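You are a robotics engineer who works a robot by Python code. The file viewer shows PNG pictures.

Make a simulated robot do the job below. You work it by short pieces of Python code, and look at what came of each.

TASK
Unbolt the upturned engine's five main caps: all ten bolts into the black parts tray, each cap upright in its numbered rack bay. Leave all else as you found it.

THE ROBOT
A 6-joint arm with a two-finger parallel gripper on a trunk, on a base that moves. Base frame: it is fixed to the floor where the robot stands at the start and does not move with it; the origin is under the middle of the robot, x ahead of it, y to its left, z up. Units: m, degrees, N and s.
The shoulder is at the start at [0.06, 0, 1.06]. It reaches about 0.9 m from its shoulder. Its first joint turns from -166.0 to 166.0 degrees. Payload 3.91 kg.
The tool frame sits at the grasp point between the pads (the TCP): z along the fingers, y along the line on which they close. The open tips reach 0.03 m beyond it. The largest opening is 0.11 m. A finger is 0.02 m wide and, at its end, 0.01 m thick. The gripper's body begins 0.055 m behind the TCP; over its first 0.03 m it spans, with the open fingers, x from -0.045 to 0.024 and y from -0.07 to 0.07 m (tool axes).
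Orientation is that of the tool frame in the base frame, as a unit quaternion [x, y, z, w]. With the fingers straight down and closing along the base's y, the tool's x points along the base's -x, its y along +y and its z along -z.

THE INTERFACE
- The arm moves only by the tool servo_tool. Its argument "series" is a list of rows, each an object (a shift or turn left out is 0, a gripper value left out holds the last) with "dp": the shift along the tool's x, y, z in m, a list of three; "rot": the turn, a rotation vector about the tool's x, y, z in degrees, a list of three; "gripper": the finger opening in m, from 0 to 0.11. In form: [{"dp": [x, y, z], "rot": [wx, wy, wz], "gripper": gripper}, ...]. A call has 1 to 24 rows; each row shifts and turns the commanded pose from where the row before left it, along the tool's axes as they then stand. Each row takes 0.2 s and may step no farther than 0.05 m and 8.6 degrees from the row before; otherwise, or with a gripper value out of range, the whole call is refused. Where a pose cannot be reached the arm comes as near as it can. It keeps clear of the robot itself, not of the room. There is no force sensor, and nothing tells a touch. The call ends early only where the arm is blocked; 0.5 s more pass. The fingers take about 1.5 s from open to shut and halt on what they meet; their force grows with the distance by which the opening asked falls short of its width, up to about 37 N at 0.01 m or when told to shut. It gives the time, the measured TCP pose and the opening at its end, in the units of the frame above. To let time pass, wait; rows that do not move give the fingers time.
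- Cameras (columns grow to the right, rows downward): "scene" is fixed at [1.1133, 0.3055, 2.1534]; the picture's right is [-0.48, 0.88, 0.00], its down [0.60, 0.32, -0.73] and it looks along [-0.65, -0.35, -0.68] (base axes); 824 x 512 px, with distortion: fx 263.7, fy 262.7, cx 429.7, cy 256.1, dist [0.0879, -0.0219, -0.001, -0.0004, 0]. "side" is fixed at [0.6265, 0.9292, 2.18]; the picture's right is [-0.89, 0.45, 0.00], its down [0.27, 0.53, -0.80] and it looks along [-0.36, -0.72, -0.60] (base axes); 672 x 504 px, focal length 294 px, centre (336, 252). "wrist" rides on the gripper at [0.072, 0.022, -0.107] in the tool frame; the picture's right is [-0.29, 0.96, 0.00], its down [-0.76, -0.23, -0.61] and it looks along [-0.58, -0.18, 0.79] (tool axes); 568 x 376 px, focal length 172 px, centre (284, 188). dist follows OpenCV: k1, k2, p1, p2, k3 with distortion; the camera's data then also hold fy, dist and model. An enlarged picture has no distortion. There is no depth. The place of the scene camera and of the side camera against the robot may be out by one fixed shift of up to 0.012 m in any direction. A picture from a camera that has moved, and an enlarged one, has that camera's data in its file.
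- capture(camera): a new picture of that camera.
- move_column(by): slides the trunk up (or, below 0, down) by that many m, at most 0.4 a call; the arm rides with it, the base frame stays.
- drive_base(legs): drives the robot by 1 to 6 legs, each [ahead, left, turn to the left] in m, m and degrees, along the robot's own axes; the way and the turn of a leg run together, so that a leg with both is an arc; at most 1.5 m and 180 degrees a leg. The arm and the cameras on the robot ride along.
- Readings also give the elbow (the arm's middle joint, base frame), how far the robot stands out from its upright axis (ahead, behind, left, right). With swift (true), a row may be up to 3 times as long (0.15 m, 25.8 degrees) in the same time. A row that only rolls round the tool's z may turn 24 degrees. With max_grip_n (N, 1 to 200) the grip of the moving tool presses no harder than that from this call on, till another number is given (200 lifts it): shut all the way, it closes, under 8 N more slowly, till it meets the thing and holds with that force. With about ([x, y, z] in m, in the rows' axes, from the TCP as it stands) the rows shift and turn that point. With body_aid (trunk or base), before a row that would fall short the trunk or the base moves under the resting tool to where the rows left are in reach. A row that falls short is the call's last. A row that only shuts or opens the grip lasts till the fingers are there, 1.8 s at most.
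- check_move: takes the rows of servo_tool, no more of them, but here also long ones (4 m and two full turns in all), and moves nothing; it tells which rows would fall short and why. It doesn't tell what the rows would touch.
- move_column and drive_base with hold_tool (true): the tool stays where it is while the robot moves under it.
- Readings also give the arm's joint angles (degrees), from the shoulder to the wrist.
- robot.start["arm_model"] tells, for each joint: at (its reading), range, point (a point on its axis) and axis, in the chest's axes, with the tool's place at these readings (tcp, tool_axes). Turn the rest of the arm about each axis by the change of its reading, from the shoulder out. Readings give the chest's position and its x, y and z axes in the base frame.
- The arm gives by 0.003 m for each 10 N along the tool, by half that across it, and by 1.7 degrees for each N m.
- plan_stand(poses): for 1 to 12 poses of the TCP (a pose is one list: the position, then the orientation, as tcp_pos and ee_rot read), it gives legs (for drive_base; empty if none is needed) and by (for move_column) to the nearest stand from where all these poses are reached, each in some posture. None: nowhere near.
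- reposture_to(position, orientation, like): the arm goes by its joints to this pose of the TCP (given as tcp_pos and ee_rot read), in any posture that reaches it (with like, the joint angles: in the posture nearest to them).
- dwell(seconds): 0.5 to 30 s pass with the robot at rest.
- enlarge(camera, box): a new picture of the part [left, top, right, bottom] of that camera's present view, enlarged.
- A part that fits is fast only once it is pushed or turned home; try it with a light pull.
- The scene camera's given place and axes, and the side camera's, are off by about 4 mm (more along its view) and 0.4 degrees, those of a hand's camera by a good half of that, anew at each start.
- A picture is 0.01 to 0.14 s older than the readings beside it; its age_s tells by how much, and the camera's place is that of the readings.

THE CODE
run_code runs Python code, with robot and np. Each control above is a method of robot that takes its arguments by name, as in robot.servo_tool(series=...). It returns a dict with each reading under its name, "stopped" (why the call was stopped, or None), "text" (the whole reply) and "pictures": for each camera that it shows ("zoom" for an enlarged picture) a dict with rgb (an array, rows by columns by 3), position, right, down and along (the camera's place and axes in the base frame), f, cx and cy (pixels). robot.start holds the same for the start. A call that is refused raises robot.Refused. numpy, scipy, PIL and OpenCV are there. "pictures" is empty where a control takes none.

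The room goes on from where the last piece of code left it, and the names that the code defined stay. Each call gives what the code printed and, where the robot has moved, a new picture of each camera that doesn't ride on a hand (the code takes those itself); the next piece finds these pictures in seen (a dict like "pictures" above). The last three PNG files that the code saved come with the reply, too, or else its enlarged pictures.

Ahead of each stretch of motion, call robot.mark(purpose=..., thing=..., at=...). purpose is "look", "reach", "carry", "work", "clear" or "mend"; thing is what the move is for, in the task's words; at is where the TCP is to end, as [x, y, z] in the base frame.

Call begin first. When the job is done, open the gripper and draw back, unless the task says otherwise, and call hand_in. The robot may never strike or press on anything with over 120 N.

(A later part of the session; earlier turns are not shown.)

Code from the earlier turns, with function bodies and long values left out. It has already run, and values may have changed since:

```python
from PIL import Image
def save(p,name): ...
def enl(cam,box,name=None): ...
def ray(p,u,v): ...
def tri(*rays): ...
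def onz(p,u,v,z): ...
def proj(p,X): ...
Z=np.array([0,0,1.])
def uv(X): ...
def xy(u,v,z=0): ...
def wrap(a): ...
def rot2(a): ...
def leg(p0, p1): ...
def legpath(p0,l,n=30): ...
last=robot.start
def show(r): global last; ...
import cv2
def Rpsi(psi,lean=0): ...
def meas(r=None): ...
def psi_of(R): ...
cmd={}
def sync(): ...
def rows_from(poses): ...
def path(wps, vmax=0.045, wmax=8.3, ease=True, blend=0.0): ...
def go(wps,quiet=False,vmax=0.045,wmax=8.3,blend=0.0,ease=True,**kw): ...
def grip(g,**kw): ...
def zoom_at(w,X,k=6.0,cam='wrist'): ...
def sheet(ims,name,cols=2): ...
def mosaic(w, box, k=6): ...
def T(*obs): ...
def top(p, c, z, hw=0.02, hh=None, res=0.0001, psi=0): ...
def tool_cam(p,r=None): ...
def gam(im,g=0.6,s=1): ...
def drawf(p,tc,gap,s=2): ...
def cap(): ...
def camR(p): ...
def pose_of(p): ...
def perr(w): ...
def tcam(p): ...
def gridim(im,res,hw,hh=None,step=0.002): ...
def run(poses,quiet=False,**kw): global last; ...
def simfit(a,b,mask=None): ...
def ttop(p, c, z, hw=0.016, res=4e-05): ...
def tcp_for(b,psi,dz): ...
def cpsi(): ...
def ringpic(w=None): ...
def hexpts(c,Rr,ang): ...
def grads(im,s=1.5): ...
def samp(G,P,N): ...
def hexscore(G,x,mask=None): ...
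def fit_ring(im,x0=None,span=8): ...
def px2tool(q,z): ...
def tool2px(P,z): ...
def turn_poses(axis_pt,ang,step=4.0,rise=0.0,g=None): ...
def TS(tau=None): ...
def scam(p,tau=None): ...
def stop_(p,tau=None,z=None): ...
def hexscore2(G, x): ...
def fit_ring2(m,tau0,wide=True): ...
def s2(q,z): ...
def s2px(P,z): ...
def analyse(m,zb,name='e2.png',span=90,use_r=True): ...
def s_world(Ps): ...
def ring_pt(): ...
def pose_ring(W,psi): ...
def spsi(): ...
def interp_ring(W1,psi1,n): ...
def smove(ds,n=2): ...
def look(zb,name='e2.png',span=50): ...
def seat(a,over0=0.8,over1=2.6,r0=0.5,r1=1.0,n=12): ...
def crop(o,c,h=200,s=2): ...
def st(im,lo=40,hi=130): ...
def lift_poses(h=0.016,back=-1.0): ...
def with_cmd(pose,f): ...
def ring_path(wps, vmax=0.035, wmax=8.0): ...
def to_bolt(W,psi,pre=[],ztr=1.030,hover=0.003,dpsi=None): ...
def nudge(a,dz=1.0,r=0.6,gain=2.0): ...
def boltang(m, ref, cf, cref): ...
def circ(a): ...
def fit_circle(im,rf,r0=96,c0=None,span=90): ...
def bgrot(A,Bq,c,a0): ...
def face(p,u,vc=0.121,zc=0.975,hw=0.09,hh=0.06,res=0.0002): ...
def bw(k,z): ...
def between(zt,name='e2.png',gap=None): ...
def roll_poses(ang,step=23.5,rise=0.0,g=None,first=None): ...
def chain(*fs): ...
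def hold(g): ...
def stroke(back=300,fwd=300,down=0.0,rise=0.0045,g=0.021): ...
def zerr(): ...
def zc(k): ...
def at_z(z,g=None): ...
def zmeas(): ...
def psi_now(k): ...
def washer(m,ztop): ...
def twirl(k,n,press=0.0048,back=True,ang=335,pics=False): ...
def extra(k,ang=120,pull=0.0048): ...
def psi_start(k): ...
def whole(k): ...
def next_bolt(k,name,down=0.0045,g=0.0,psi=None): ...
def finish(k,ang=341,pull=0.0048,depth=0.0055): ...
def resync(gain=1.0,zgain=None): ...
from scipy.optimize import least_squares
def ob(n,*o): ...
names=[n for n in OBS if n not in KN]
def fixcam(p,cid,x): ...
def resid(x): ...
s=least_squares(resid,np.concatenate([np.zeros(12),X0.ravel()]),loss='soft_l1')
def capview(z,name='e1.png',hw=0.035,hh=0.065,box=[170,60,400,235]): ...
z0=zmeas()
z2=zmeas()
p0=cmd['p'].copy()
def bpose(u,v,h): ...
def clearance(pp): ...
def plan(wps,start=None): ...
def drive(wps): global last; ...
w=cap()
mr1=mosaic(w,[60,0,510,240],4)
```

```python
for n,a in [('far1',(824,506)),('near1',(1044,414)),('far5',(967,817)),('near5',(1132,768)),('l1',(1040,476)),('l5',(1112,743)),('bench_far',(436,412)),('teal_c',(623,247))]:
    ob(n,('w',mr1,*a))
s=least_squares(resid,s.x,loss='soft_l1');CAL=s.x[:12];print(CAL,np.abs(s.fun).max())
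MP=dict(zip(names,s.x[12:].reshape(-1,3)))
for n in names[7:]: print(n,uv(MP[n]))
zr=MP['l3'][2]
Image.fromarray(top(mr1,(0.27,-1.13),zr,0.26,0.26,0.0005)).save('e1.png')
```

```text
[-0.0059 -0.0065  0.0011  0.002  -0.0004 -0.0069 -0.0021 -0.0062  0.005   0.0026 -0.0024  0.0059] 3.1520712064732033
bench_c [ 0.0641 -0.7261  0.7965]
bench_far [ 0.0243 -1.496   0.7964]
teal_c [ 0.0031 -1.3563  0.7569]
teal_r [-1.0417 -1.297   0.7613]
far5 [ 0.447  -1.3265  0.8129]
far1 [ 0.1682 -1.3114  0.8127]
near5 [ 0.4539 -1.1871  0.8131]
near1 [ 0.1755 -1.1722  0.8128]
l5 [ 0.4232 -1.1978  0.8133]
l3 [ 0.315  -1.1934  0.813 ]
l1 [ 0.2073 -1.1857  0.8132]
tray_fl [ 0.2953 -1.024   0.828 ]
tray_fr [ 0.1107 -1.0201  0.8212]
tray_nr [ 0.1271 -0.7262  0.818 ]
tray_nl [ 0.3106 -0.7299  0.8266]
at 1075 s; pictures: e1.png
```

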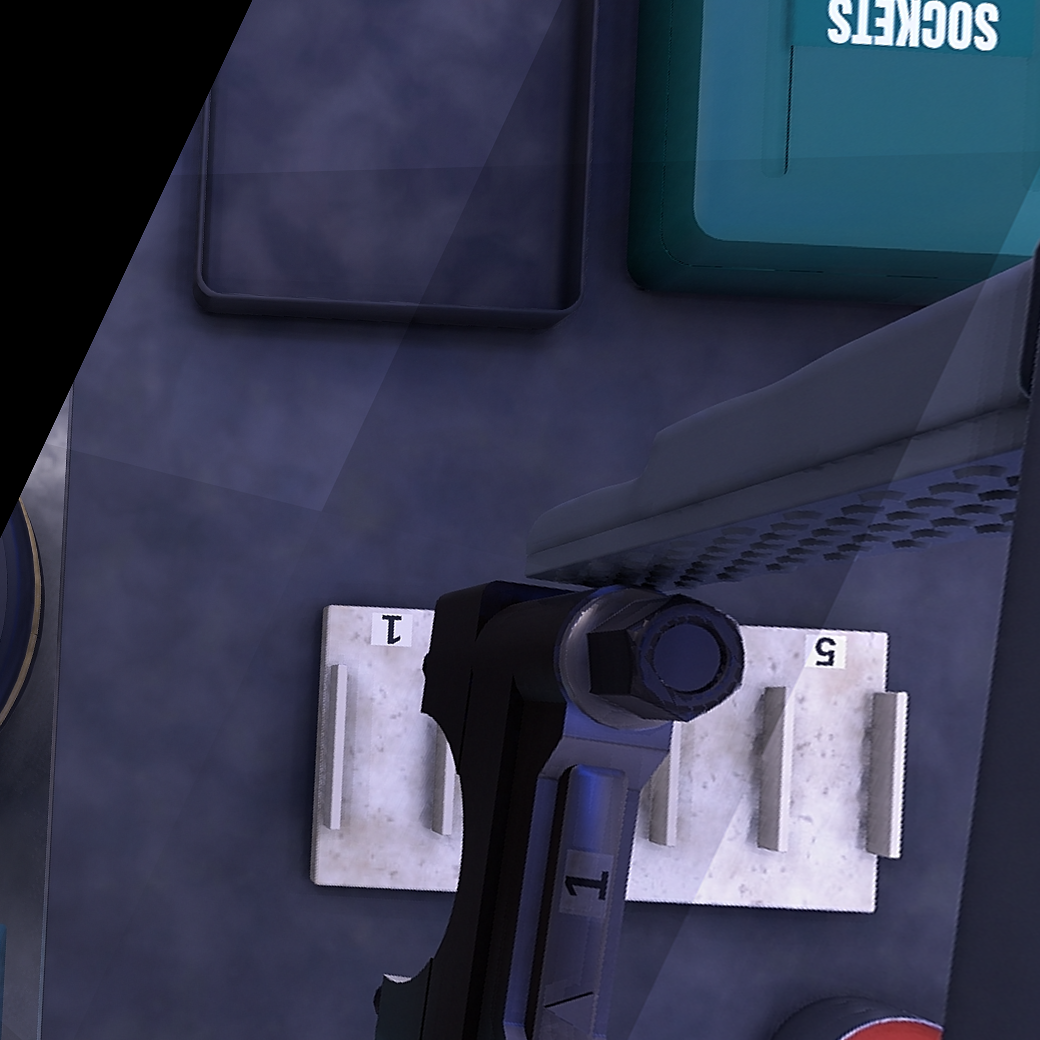

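```python
RK={'c':np.array([0.3112,-1.2493]),'a':-2.9,'z':0.813}
def bay(i,z,dv=0.0):
    a=np.radians(RK['a']);return xy(*(RK['c']+(i-3)*0.054*np.array([np.cos(a),np.sin(a)])+dv*np.array([-np.sin(a),np.cos(a)])),z)
go([(bay(1,0.97),Rpsi(180+RK['a']),None),(bay(1,0.918),None,None)],blend=0.7)
w=cap();mr2=mosaic(w,[100,0,480,240],5);save(mr2,'e2.png');print(perr(w))
Image.fromarray(top(mr2,(0.20,-1.245),0.813,0.09,0.09,0.0002)).save('e1.png')
```

```text
t 1076.9 uv [ 0.2042 -1.243   0.9173] psi 176.9 err [ 0.9  0.8 -0.7] rot [0.   0.   0.18] gap 0.0948 J [6.8, 50.5, 0.0, 84.9, 0.0, 44.6, -14.2] cz 1.128  
(array([1.05, 1.51, 1.13]), array([-0.08,  0.03,  0.24]))
at 1077 s; pictures: scene, side, e2.png, e1.png
```

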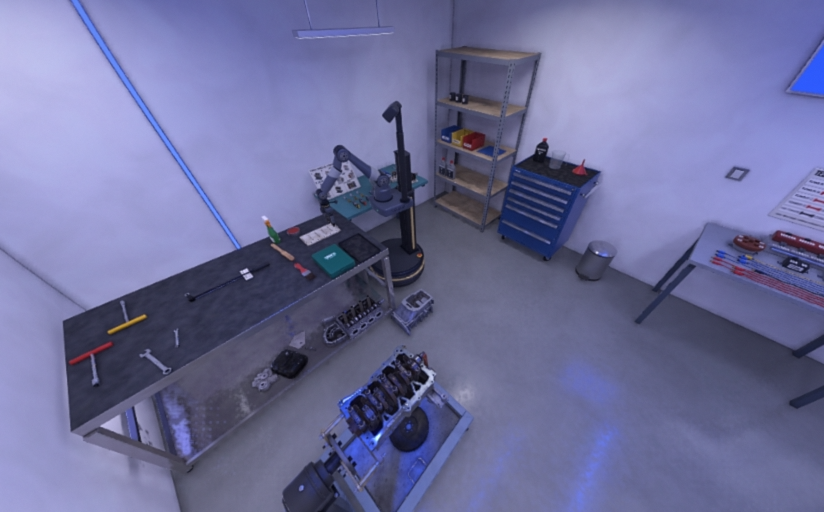

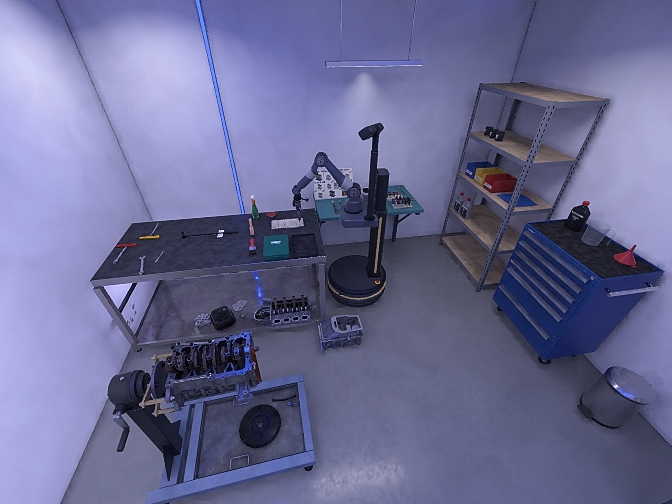

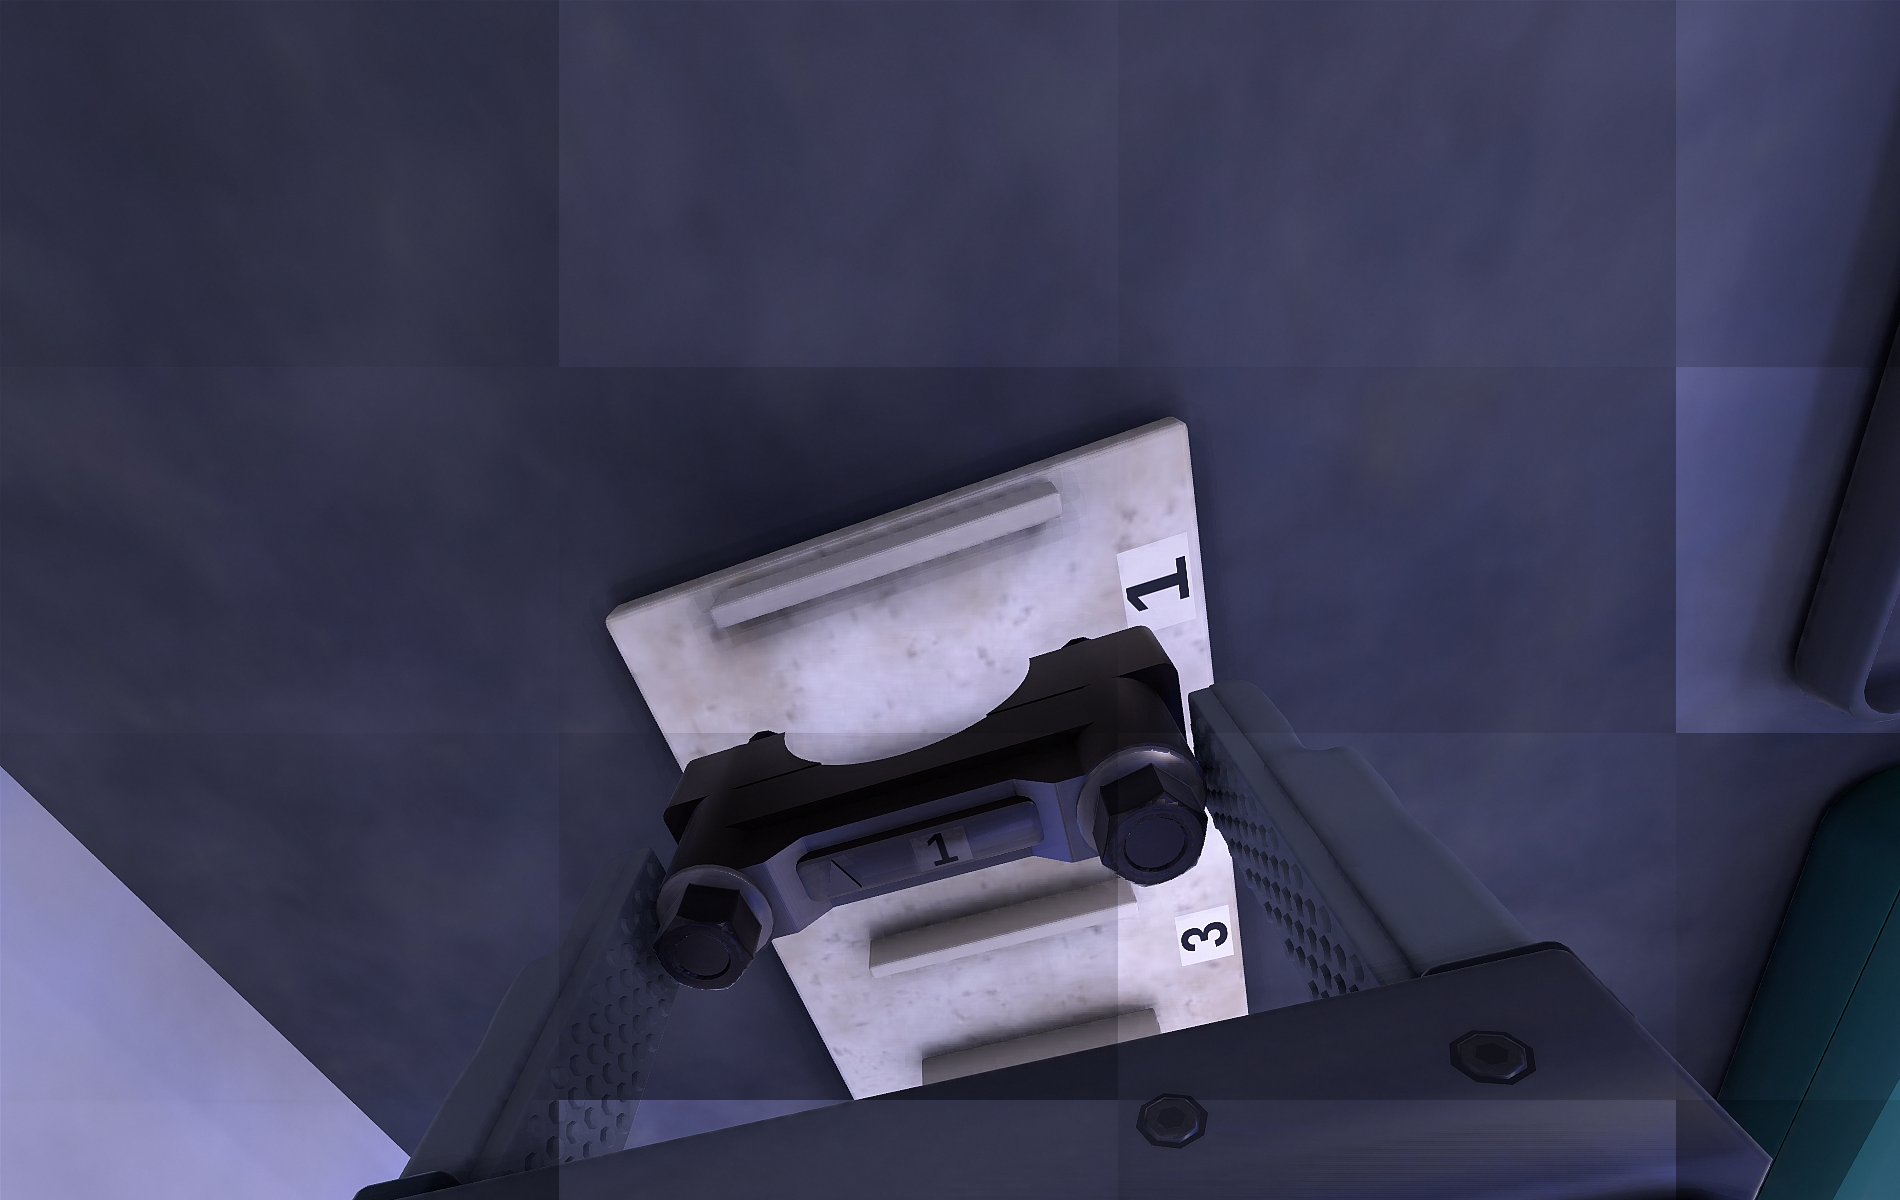

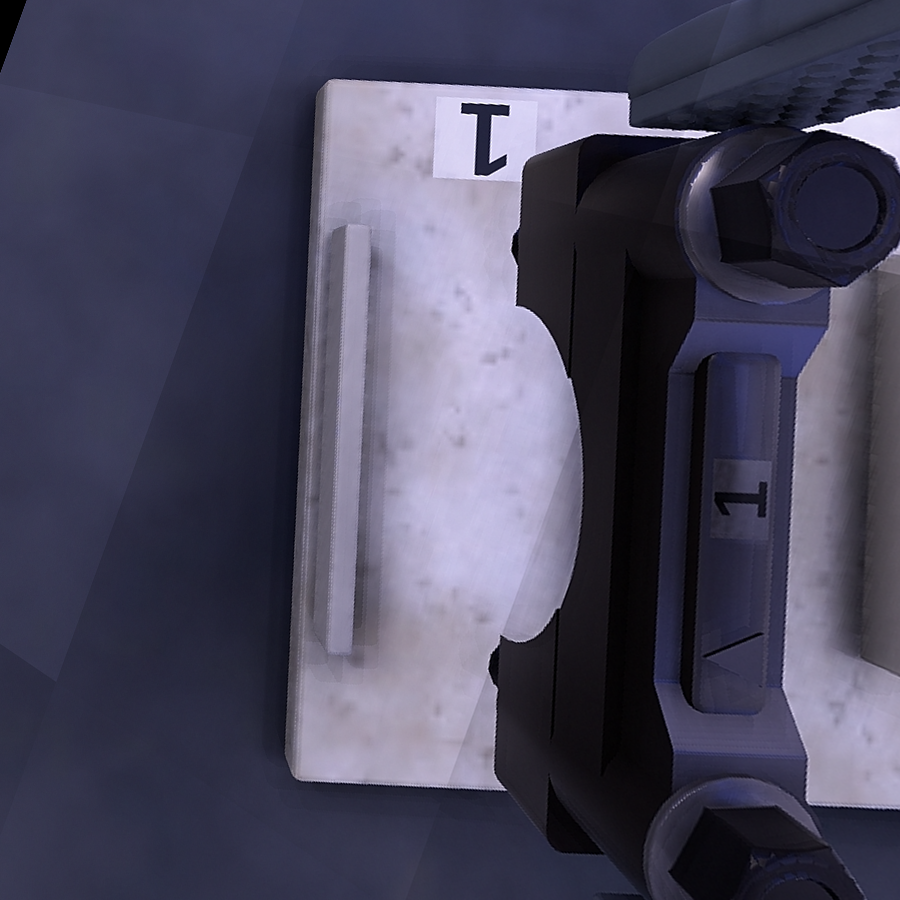

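```python
go([(bay(1,0.897),None,None),(bay(1,0.8725),None,None)],vmax=0.007)
print(zmeas());m,i1=capview(0.0125,'e1.png')
```

```text
t 1078.8 uv [ 0.2041 -1.2425  0.874 ] psi 176.9 err [0.7 1.4 1.5] rot [0.02 0.11 0.18] gap 0.0948 J [6.8, 56.1, 0.0, 84.5, 0.0, 39.4, -14.2] cz 1.128  
0.8737181305496855
at 1079 s; pictures: scene, side, e1.png
```

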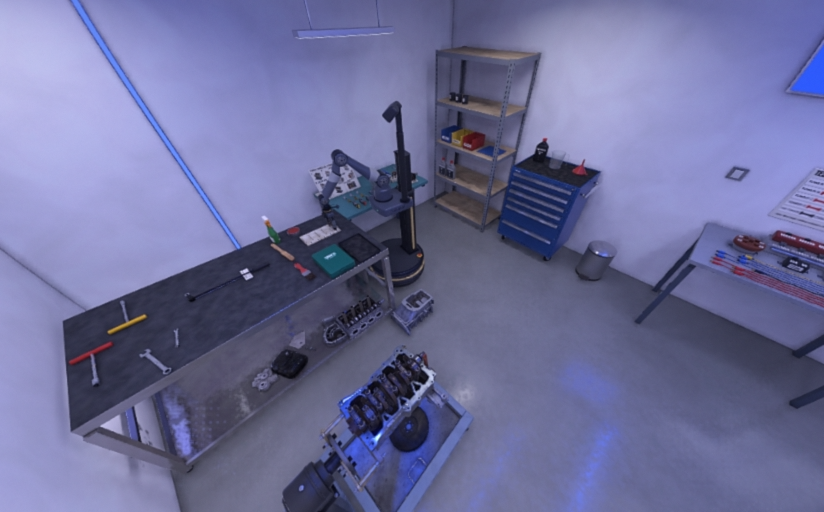

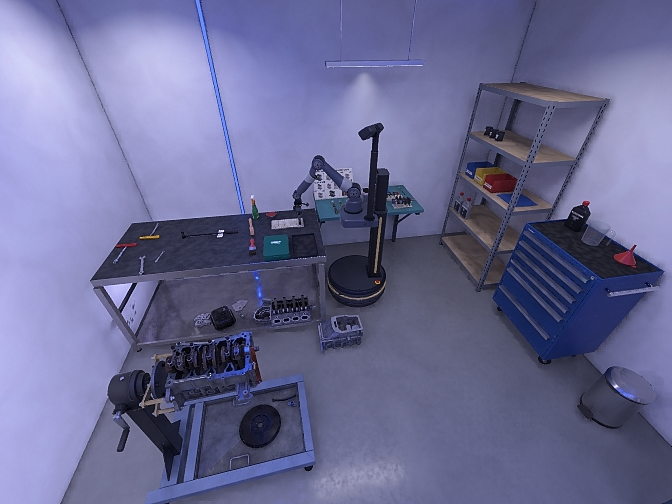

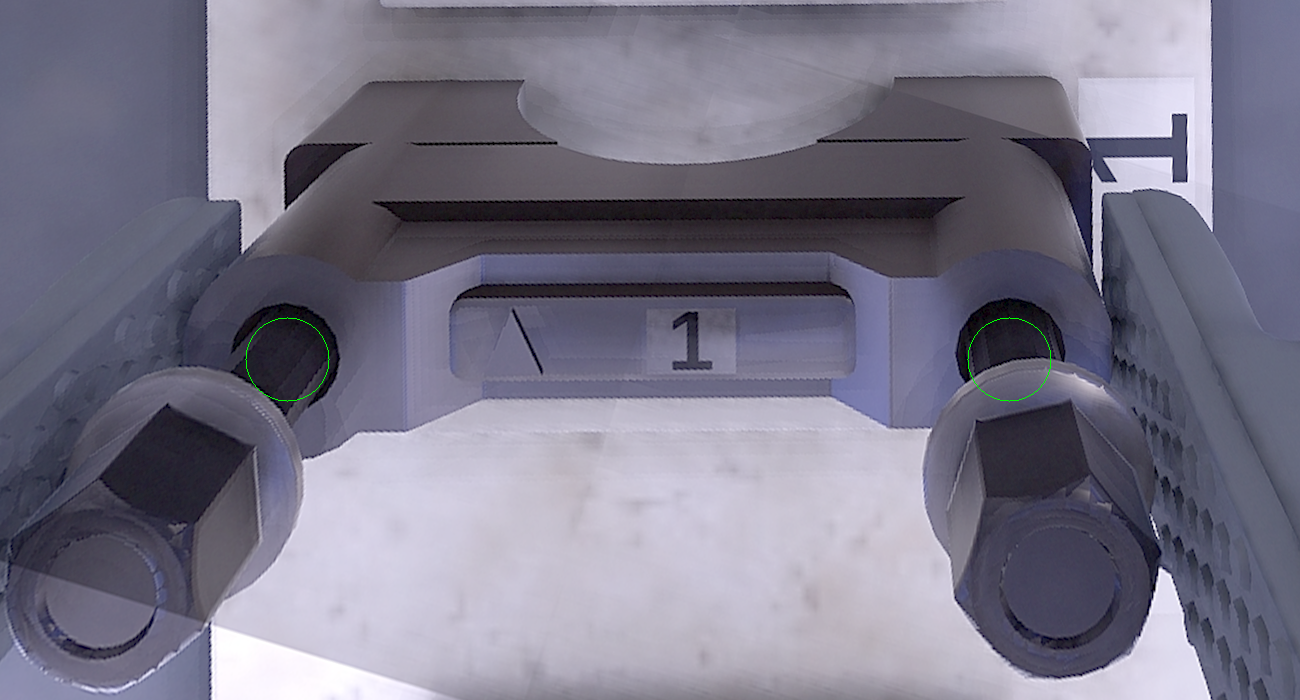

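```python
p=cmd['p']-Z*0.0018
run([(p,cmd['R'],None),(p,cmd['R'],0.11)])
CP=0.5*(pose_of(cap())[0]+meas()[0]);m,i0=capview(0.0125,None)
vb=cmd['R'][:,1].copy()
robot.mark(purpose='reach',thing='near bolt of cap 1',at=list(CP+vb*0.0362+Z*0.033))
p0=cmd['p'].copy();t=p0+vb*0.0362;t[2]=0.932
go([(p0+Z*0.060,None,None),(t,None,0.034)],vmax=0.03,blend=0.3)
zt=zmeas()-0.8916;m,im=between(zt,None);print(zt,last['finger_gap'],uv(CP));sheet([i0,im],'e1.png',1)
```

```text
t 1079.4 uv [ 0.2041 -1.2425  0.871 ] psi 176.9 err [0.8 1.3 0.3] rot [0.02 0.11 0.18] gap 0.1096 J [6.8, 56.5, 0.0, 84.2, -0.1, 39.2, -14.2] cz 1.128  
t 1080.8 uv [ 0.2068 -1.207   0.9314] psi 177.0 err [ 1.6  0.7 -0.6] rot [-0.24 -0.08  0.05] gap 0.0359 J [2.7, 48.3, 0.0, 86.5, 0.4, 45.2, -10.6] cz 1.128  
0.03984538663006265 0.0359 [ 0.2035 -1.2431  0.8706]
at 1081 s; pictures: scene, side, e1.png
```

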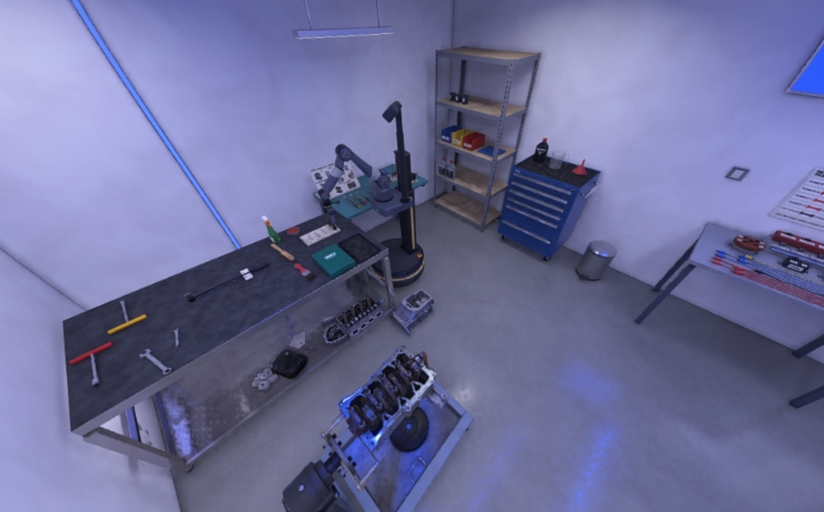

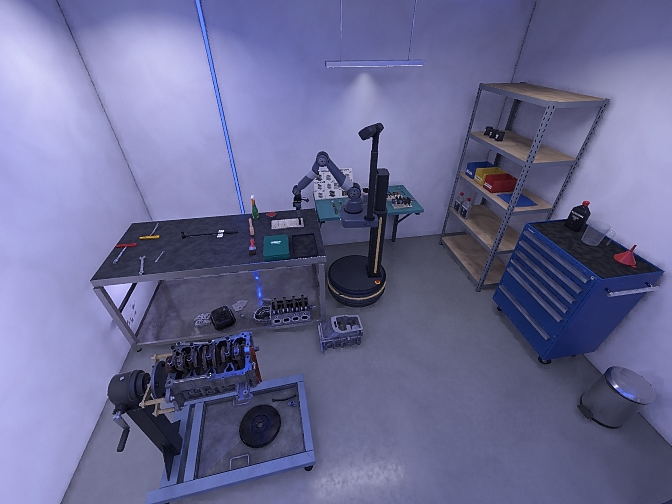

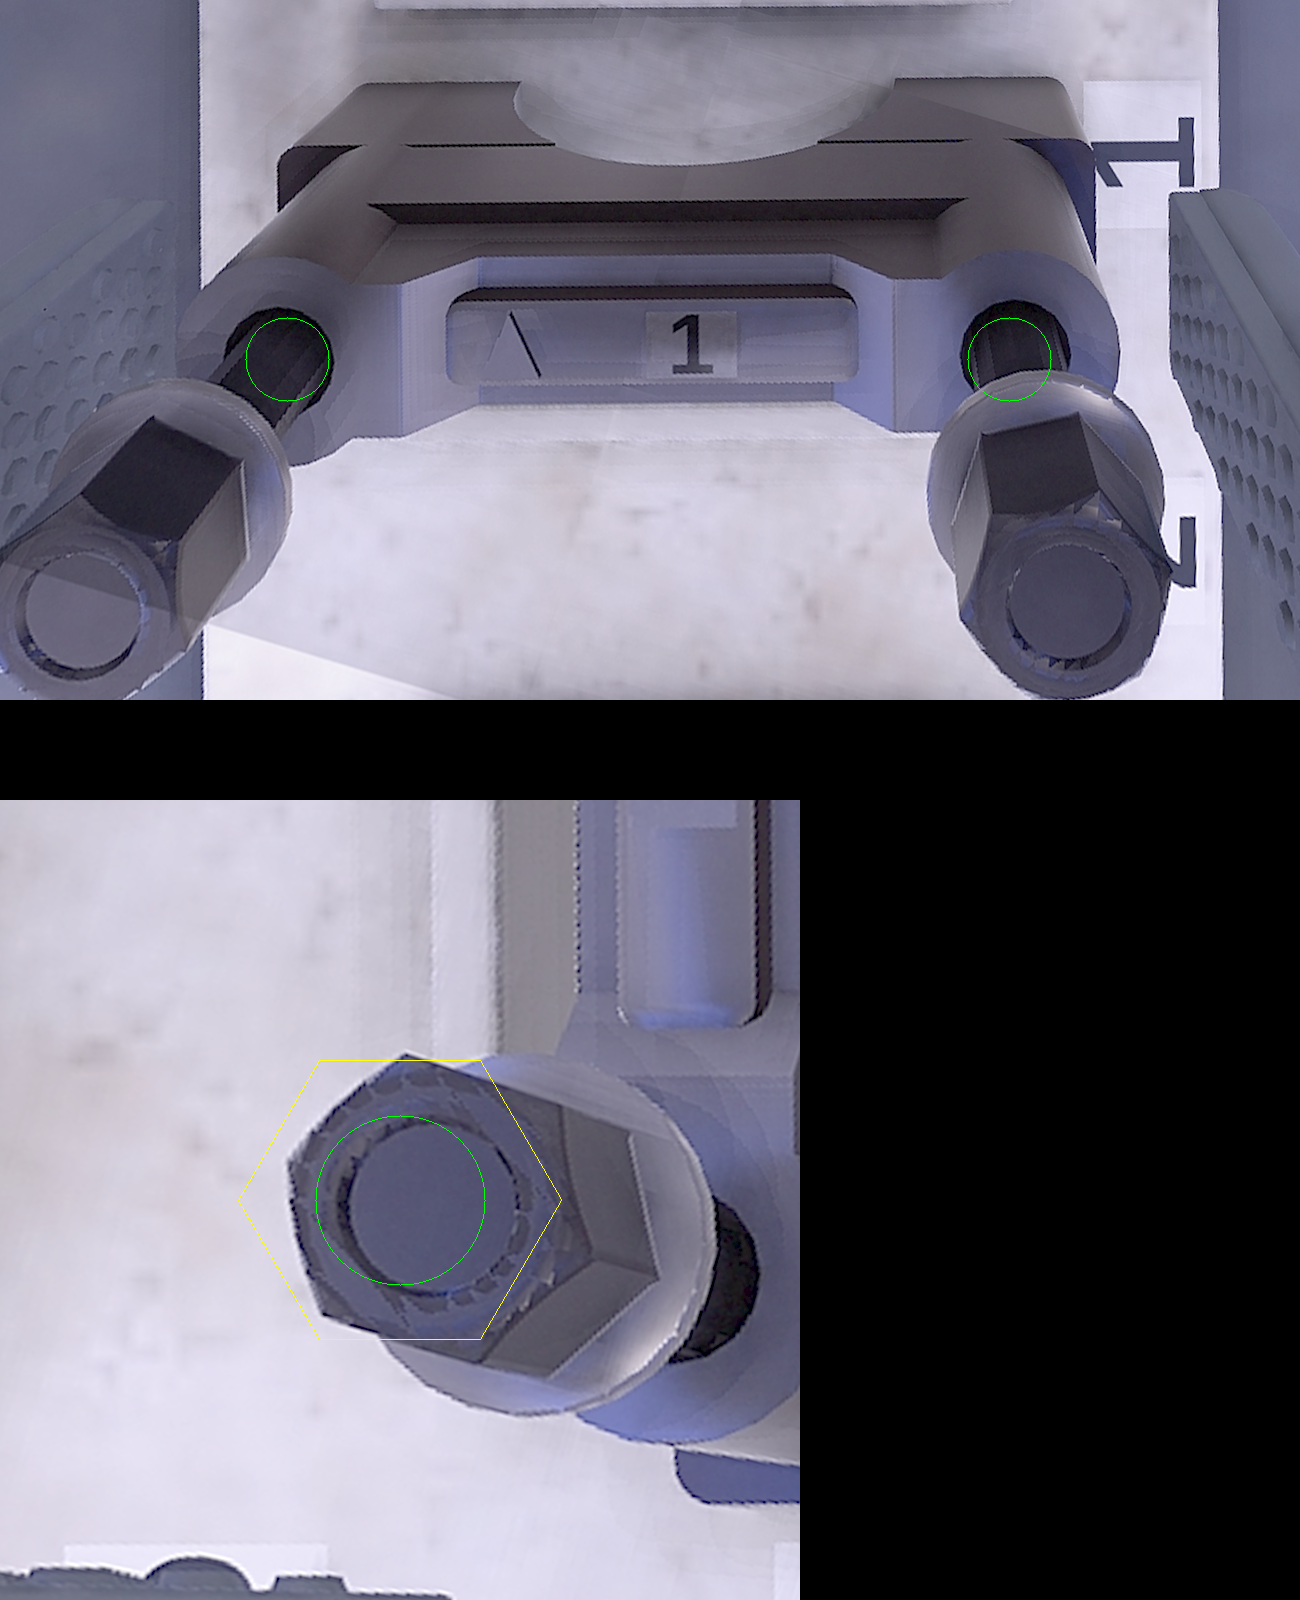

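```python
t=cmd['p']+cmd['R']@np.array([0.0012,0.0004,0]);t[2]=0.905
run(chain(lambda:path([(t,None,0.03)],vmax=0.012),lambda:hold(0.0)),max_grip_n=12)
m,i0=between(0.0145,None)
robot.mark(purpose='carry',thing='near bolt of cap 1 to the parts tray',at=list(xy(0.28,-0.975,0.838)))
go([(cmd['p']+Z*0.025,None,None)],vmax=0.008)
m,i1=between(0.0145,None);sheet([i0,i1],'e1.png')
sx=enl('scene',[305,205,360,250],'e2.png')
```

```text
t 1083.1 uv [ 0.2046 -1.2067  0.9048] psi 177.0 err [ 0.6  0.5 -0.2] rot [-0.19  0.26  0.05] gap 0.0183 J [2.7, 51.4, 0.0, 86.7, 0.2, 42.2, -10.4] cz 1.128  
t 1084.5 uv [ 0.2033 -1.2061  0.9288] psi 177.0 err [-0.7  1.1 -1.2] rot [-0.19  0.26  0.05] gap 0.0183 J [2.6, 48.4, 0.0, 86.6, 0.2, 45.4, -10.4] cz 1.128
at 1085 s; pictures: scene, side, e1.png, e2.png
```

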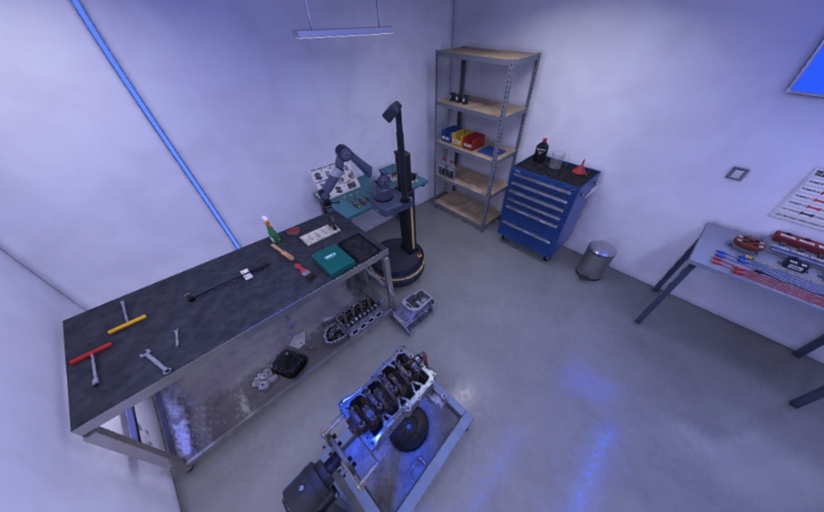

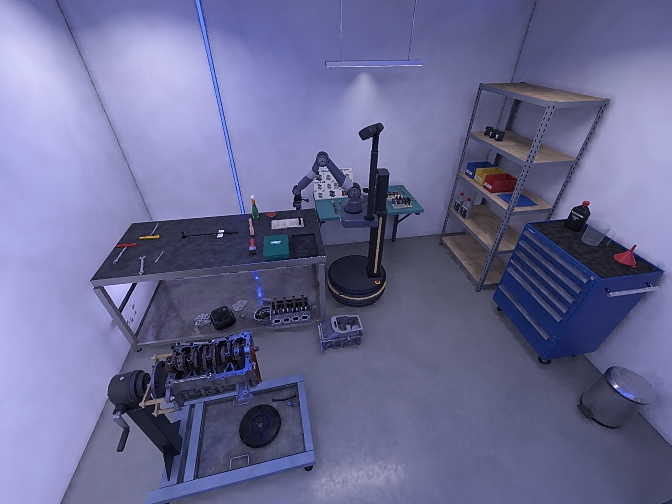

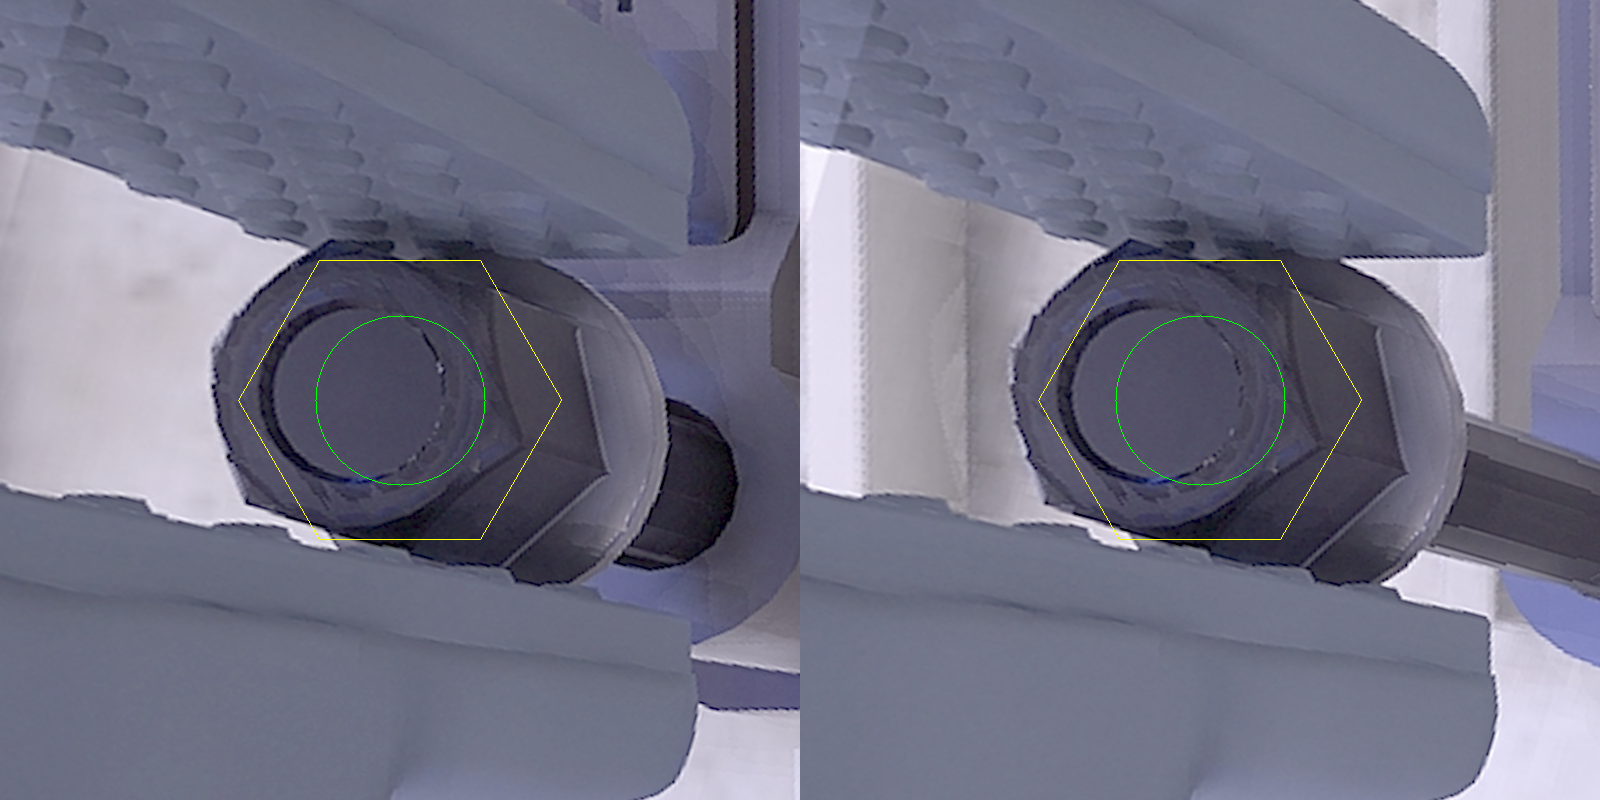

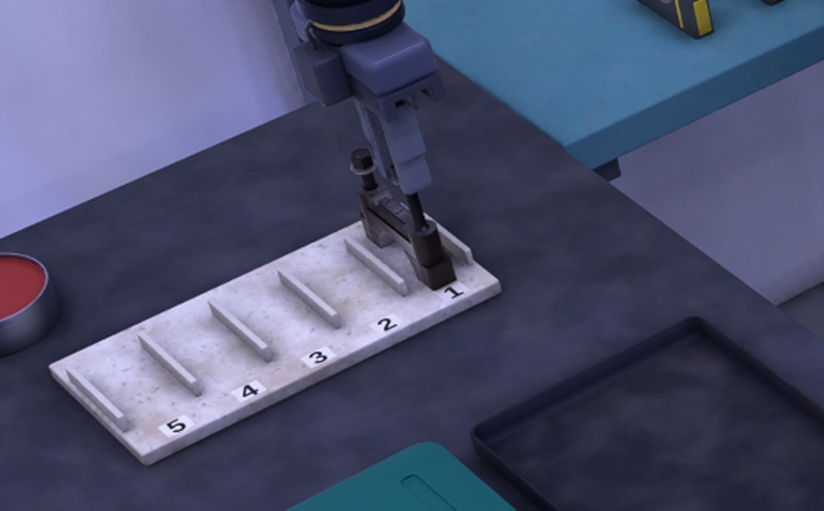

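```python
TR={'c':np.array([0.211,-0.876]),'a':-3.0,'z':0.803}
def tray(a_,b_,z):
    a=np.radians(TR['a']);return xy(*(TR['c']+a_*np.array([np.cos(a),np.sin(a)])+b_*np.array([-np.sin(a),np.cos(a)])),z)
p0=cmd['p'].copy();top_=p0.copy();top_[2]=0.968
run(chain(lambda:path([(top_,None,None)],vmax=0.011,ease=False),lambda:path([(tray(-0.001,-0.11,0.975),Rpsi(177),None),(tray(-0.001,-0.11,0.908),None,None)],blend=0.8)))
w=cap();mt=mosaic(w,[0,0,568,240],3);save(mt,'e2.png')
Image.fromarray(gam(top(mt,(0.2,-0.97),0.822,0.13,0.13,0.0003),0.6)).save('e1.png')
sx=enl('scene',[305,205,385,270],'e3.png')
```

```text
t 1087.3 uv [ 0.2063 -0.9843  0.9072] psi 176.9 err [ 2.1  1.5 -0.8] rot [-0.11  0.02  0.08] gap 0.0183 J [-24.6, 51.2, 0.0, 86.0, 0.3, 42.7, 16.8] cz 1.131
at 1087 s; pictures: scene, side, e2.png, e1.png, e3.png
```

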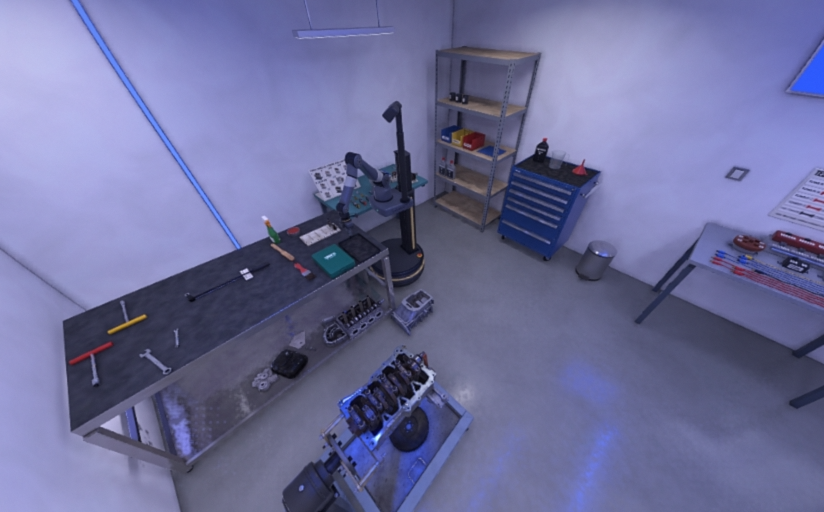

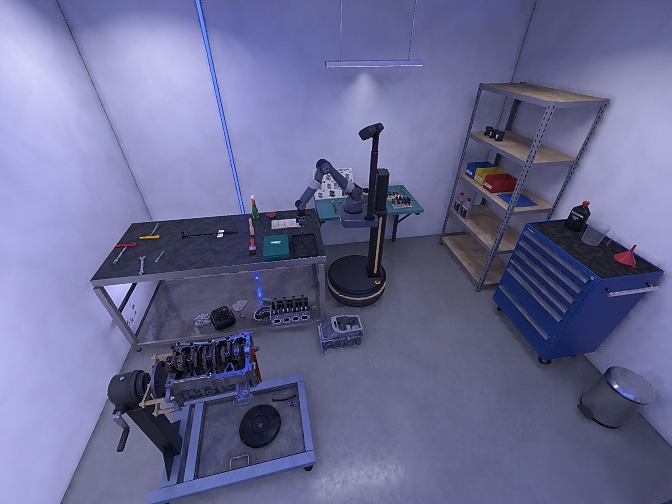

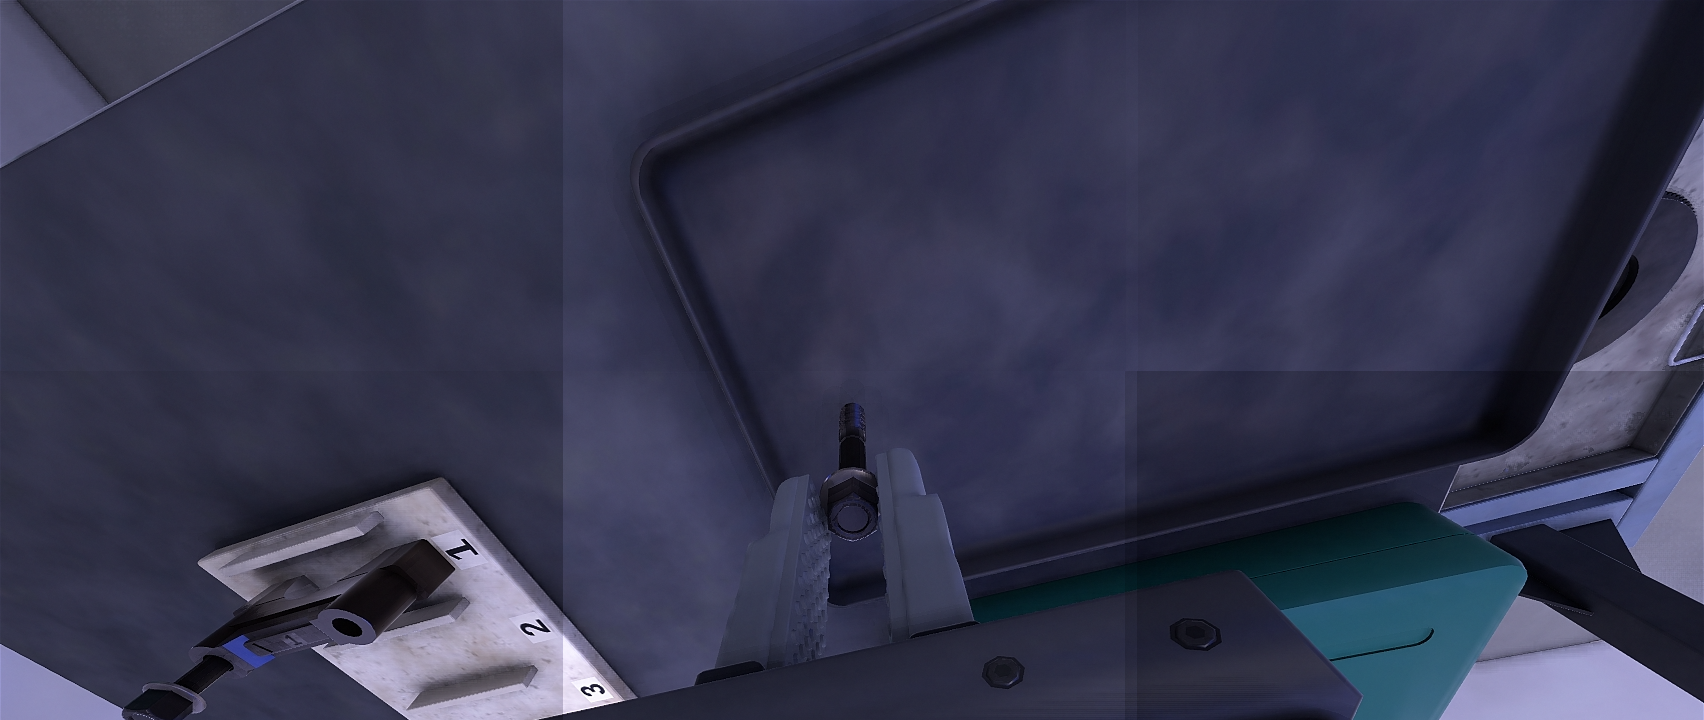

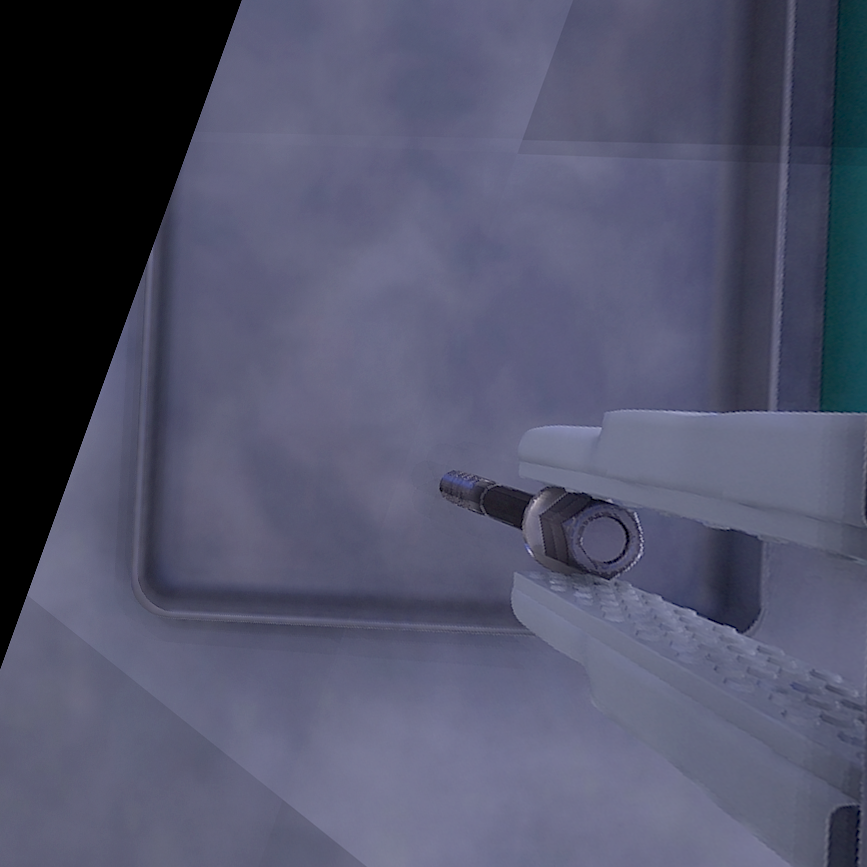

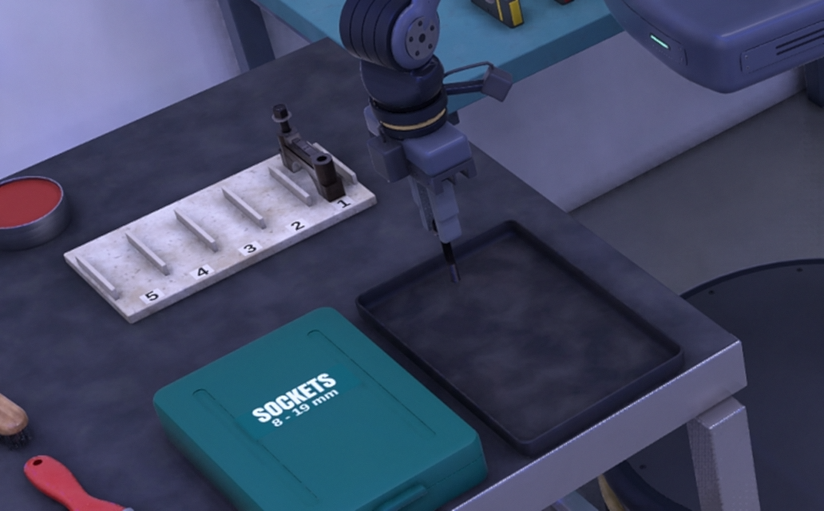

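```python
def lay_poses(a0,b0,sgn=1):
    ps=[];zt=TR['z']+0.025
    ps.append((tray(a0,b0,zt+0.0665+0.002),cmd['R'],None))
    for th in [3,10,20,32,45,58,70,80,85]:
        t=np.radians(th);x=0.0045-0.0045*np.cos(t)+0.0665*np.sin(t);z=0.0045*np.sin(t)+0.0665*np.cos(t)
        ps.append((tray(a0+sgn*x,b0,zt+z-(0.0015 if th<75 else -0.0003)),cmd['R'],None))
    return ps
print(resync(0.8))
run(lay_poses(-0.003,-0.11))
w=cap();mt=mosaic(w,[150,0,420,240],4);save(mt,'e2.png')
sx=enl('scene',[335,215,385,265],'e3.png')
```

```text
[ 2.1  0.4 -0.5]
t 1089.6 uv [ 0.2729 -0.9896  0.8398] psi 176.9 err [ 0.4 -0.2  1.2] rot [-0.1   0.13  0.08] gap 0.0182 J [-22.5, 65.8, 0.0, 69.5, 0.3, 44.6, 14.7] cz 1.131
at 1090 s; pictures: scene, side, e2.png, e3.png
```

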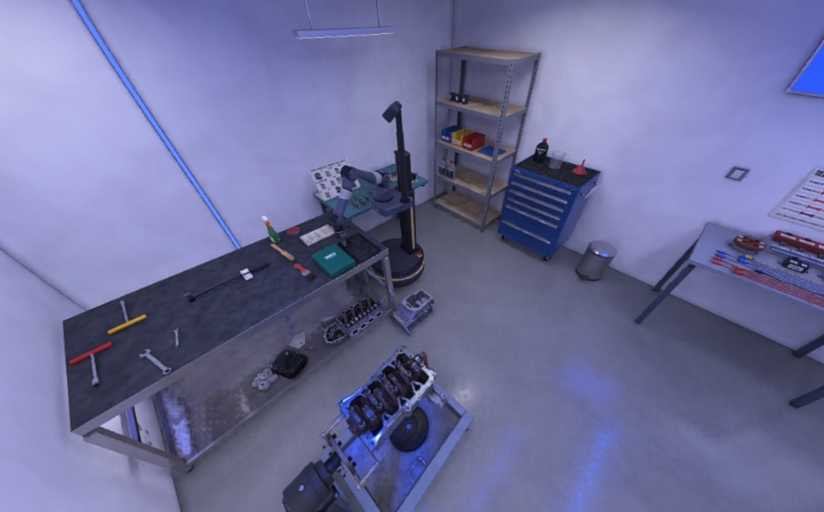

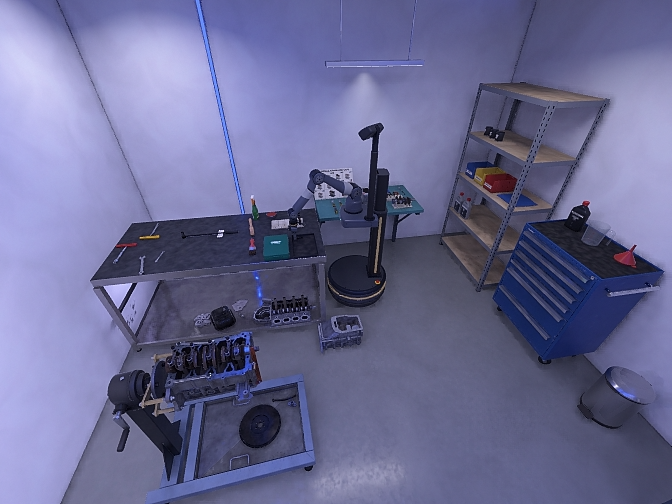

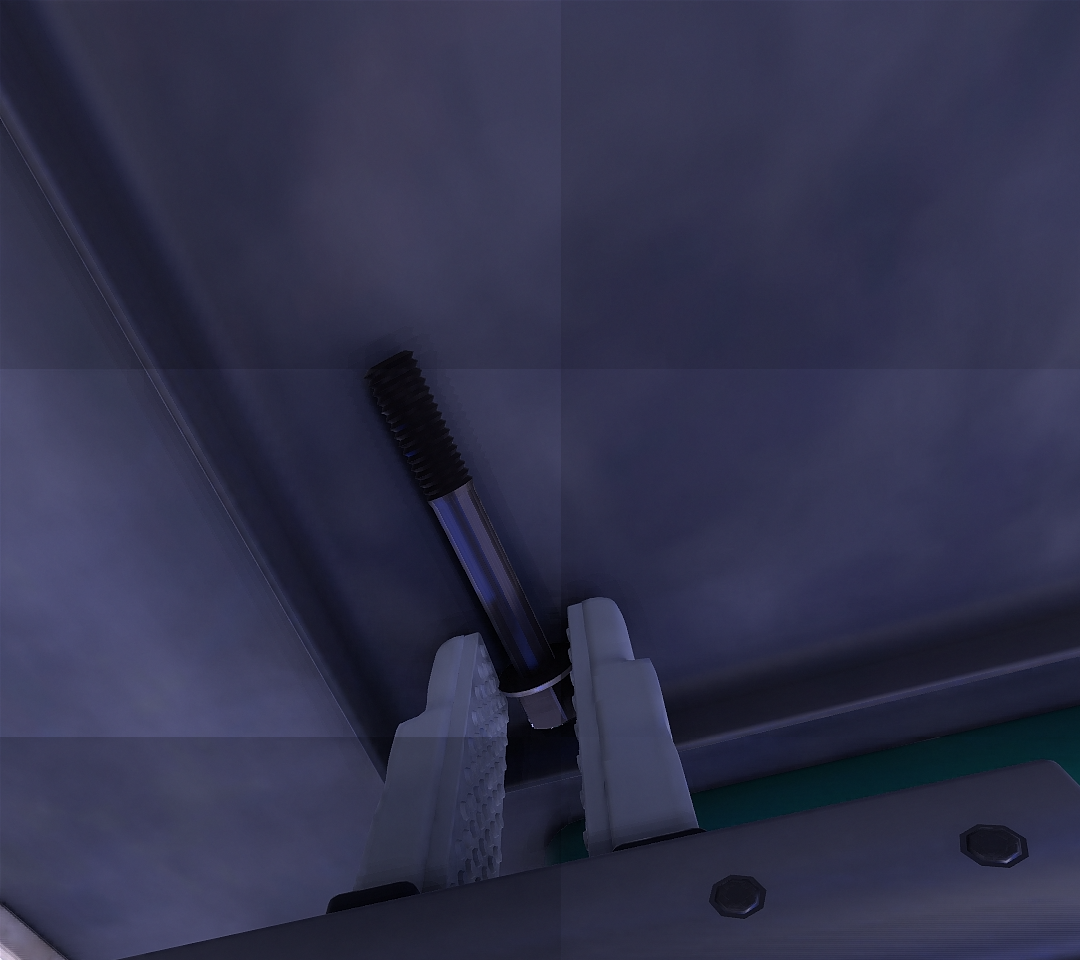

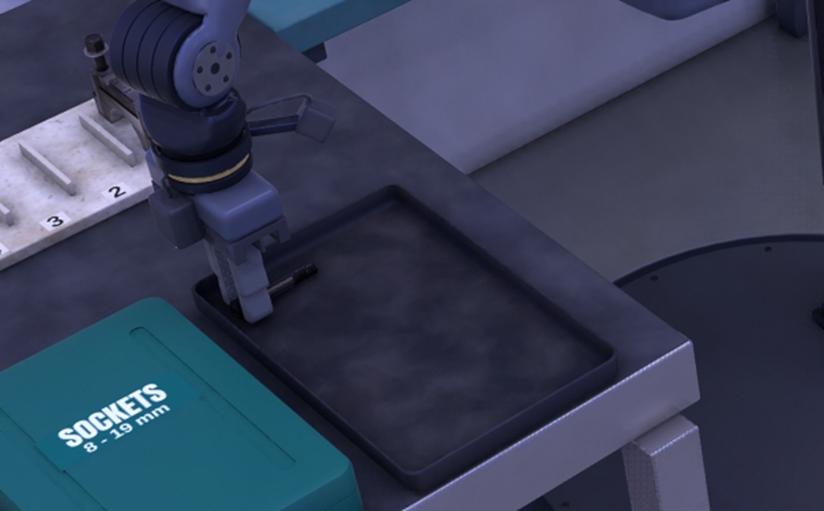

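```python
w=cap();Image.fromarray(cv2.resize(gam(w['rgb'],0.6),None,fx=2,fy=2,interpolation=cv2.INTER_CUBIC)).save('e1.png')
m=mosaic(w,[200,110,370,260],5);Image.fromarray(gam(m['rgb'],0.5)).save('e2.png')
enl('scene',[305,205,385,270],'e3.png');print(uv(CP))
```

```text
[ 0.2035 -1.2431  0.8706]
at 1090 s; pictures: e1.png, e2.png, e3.png
```

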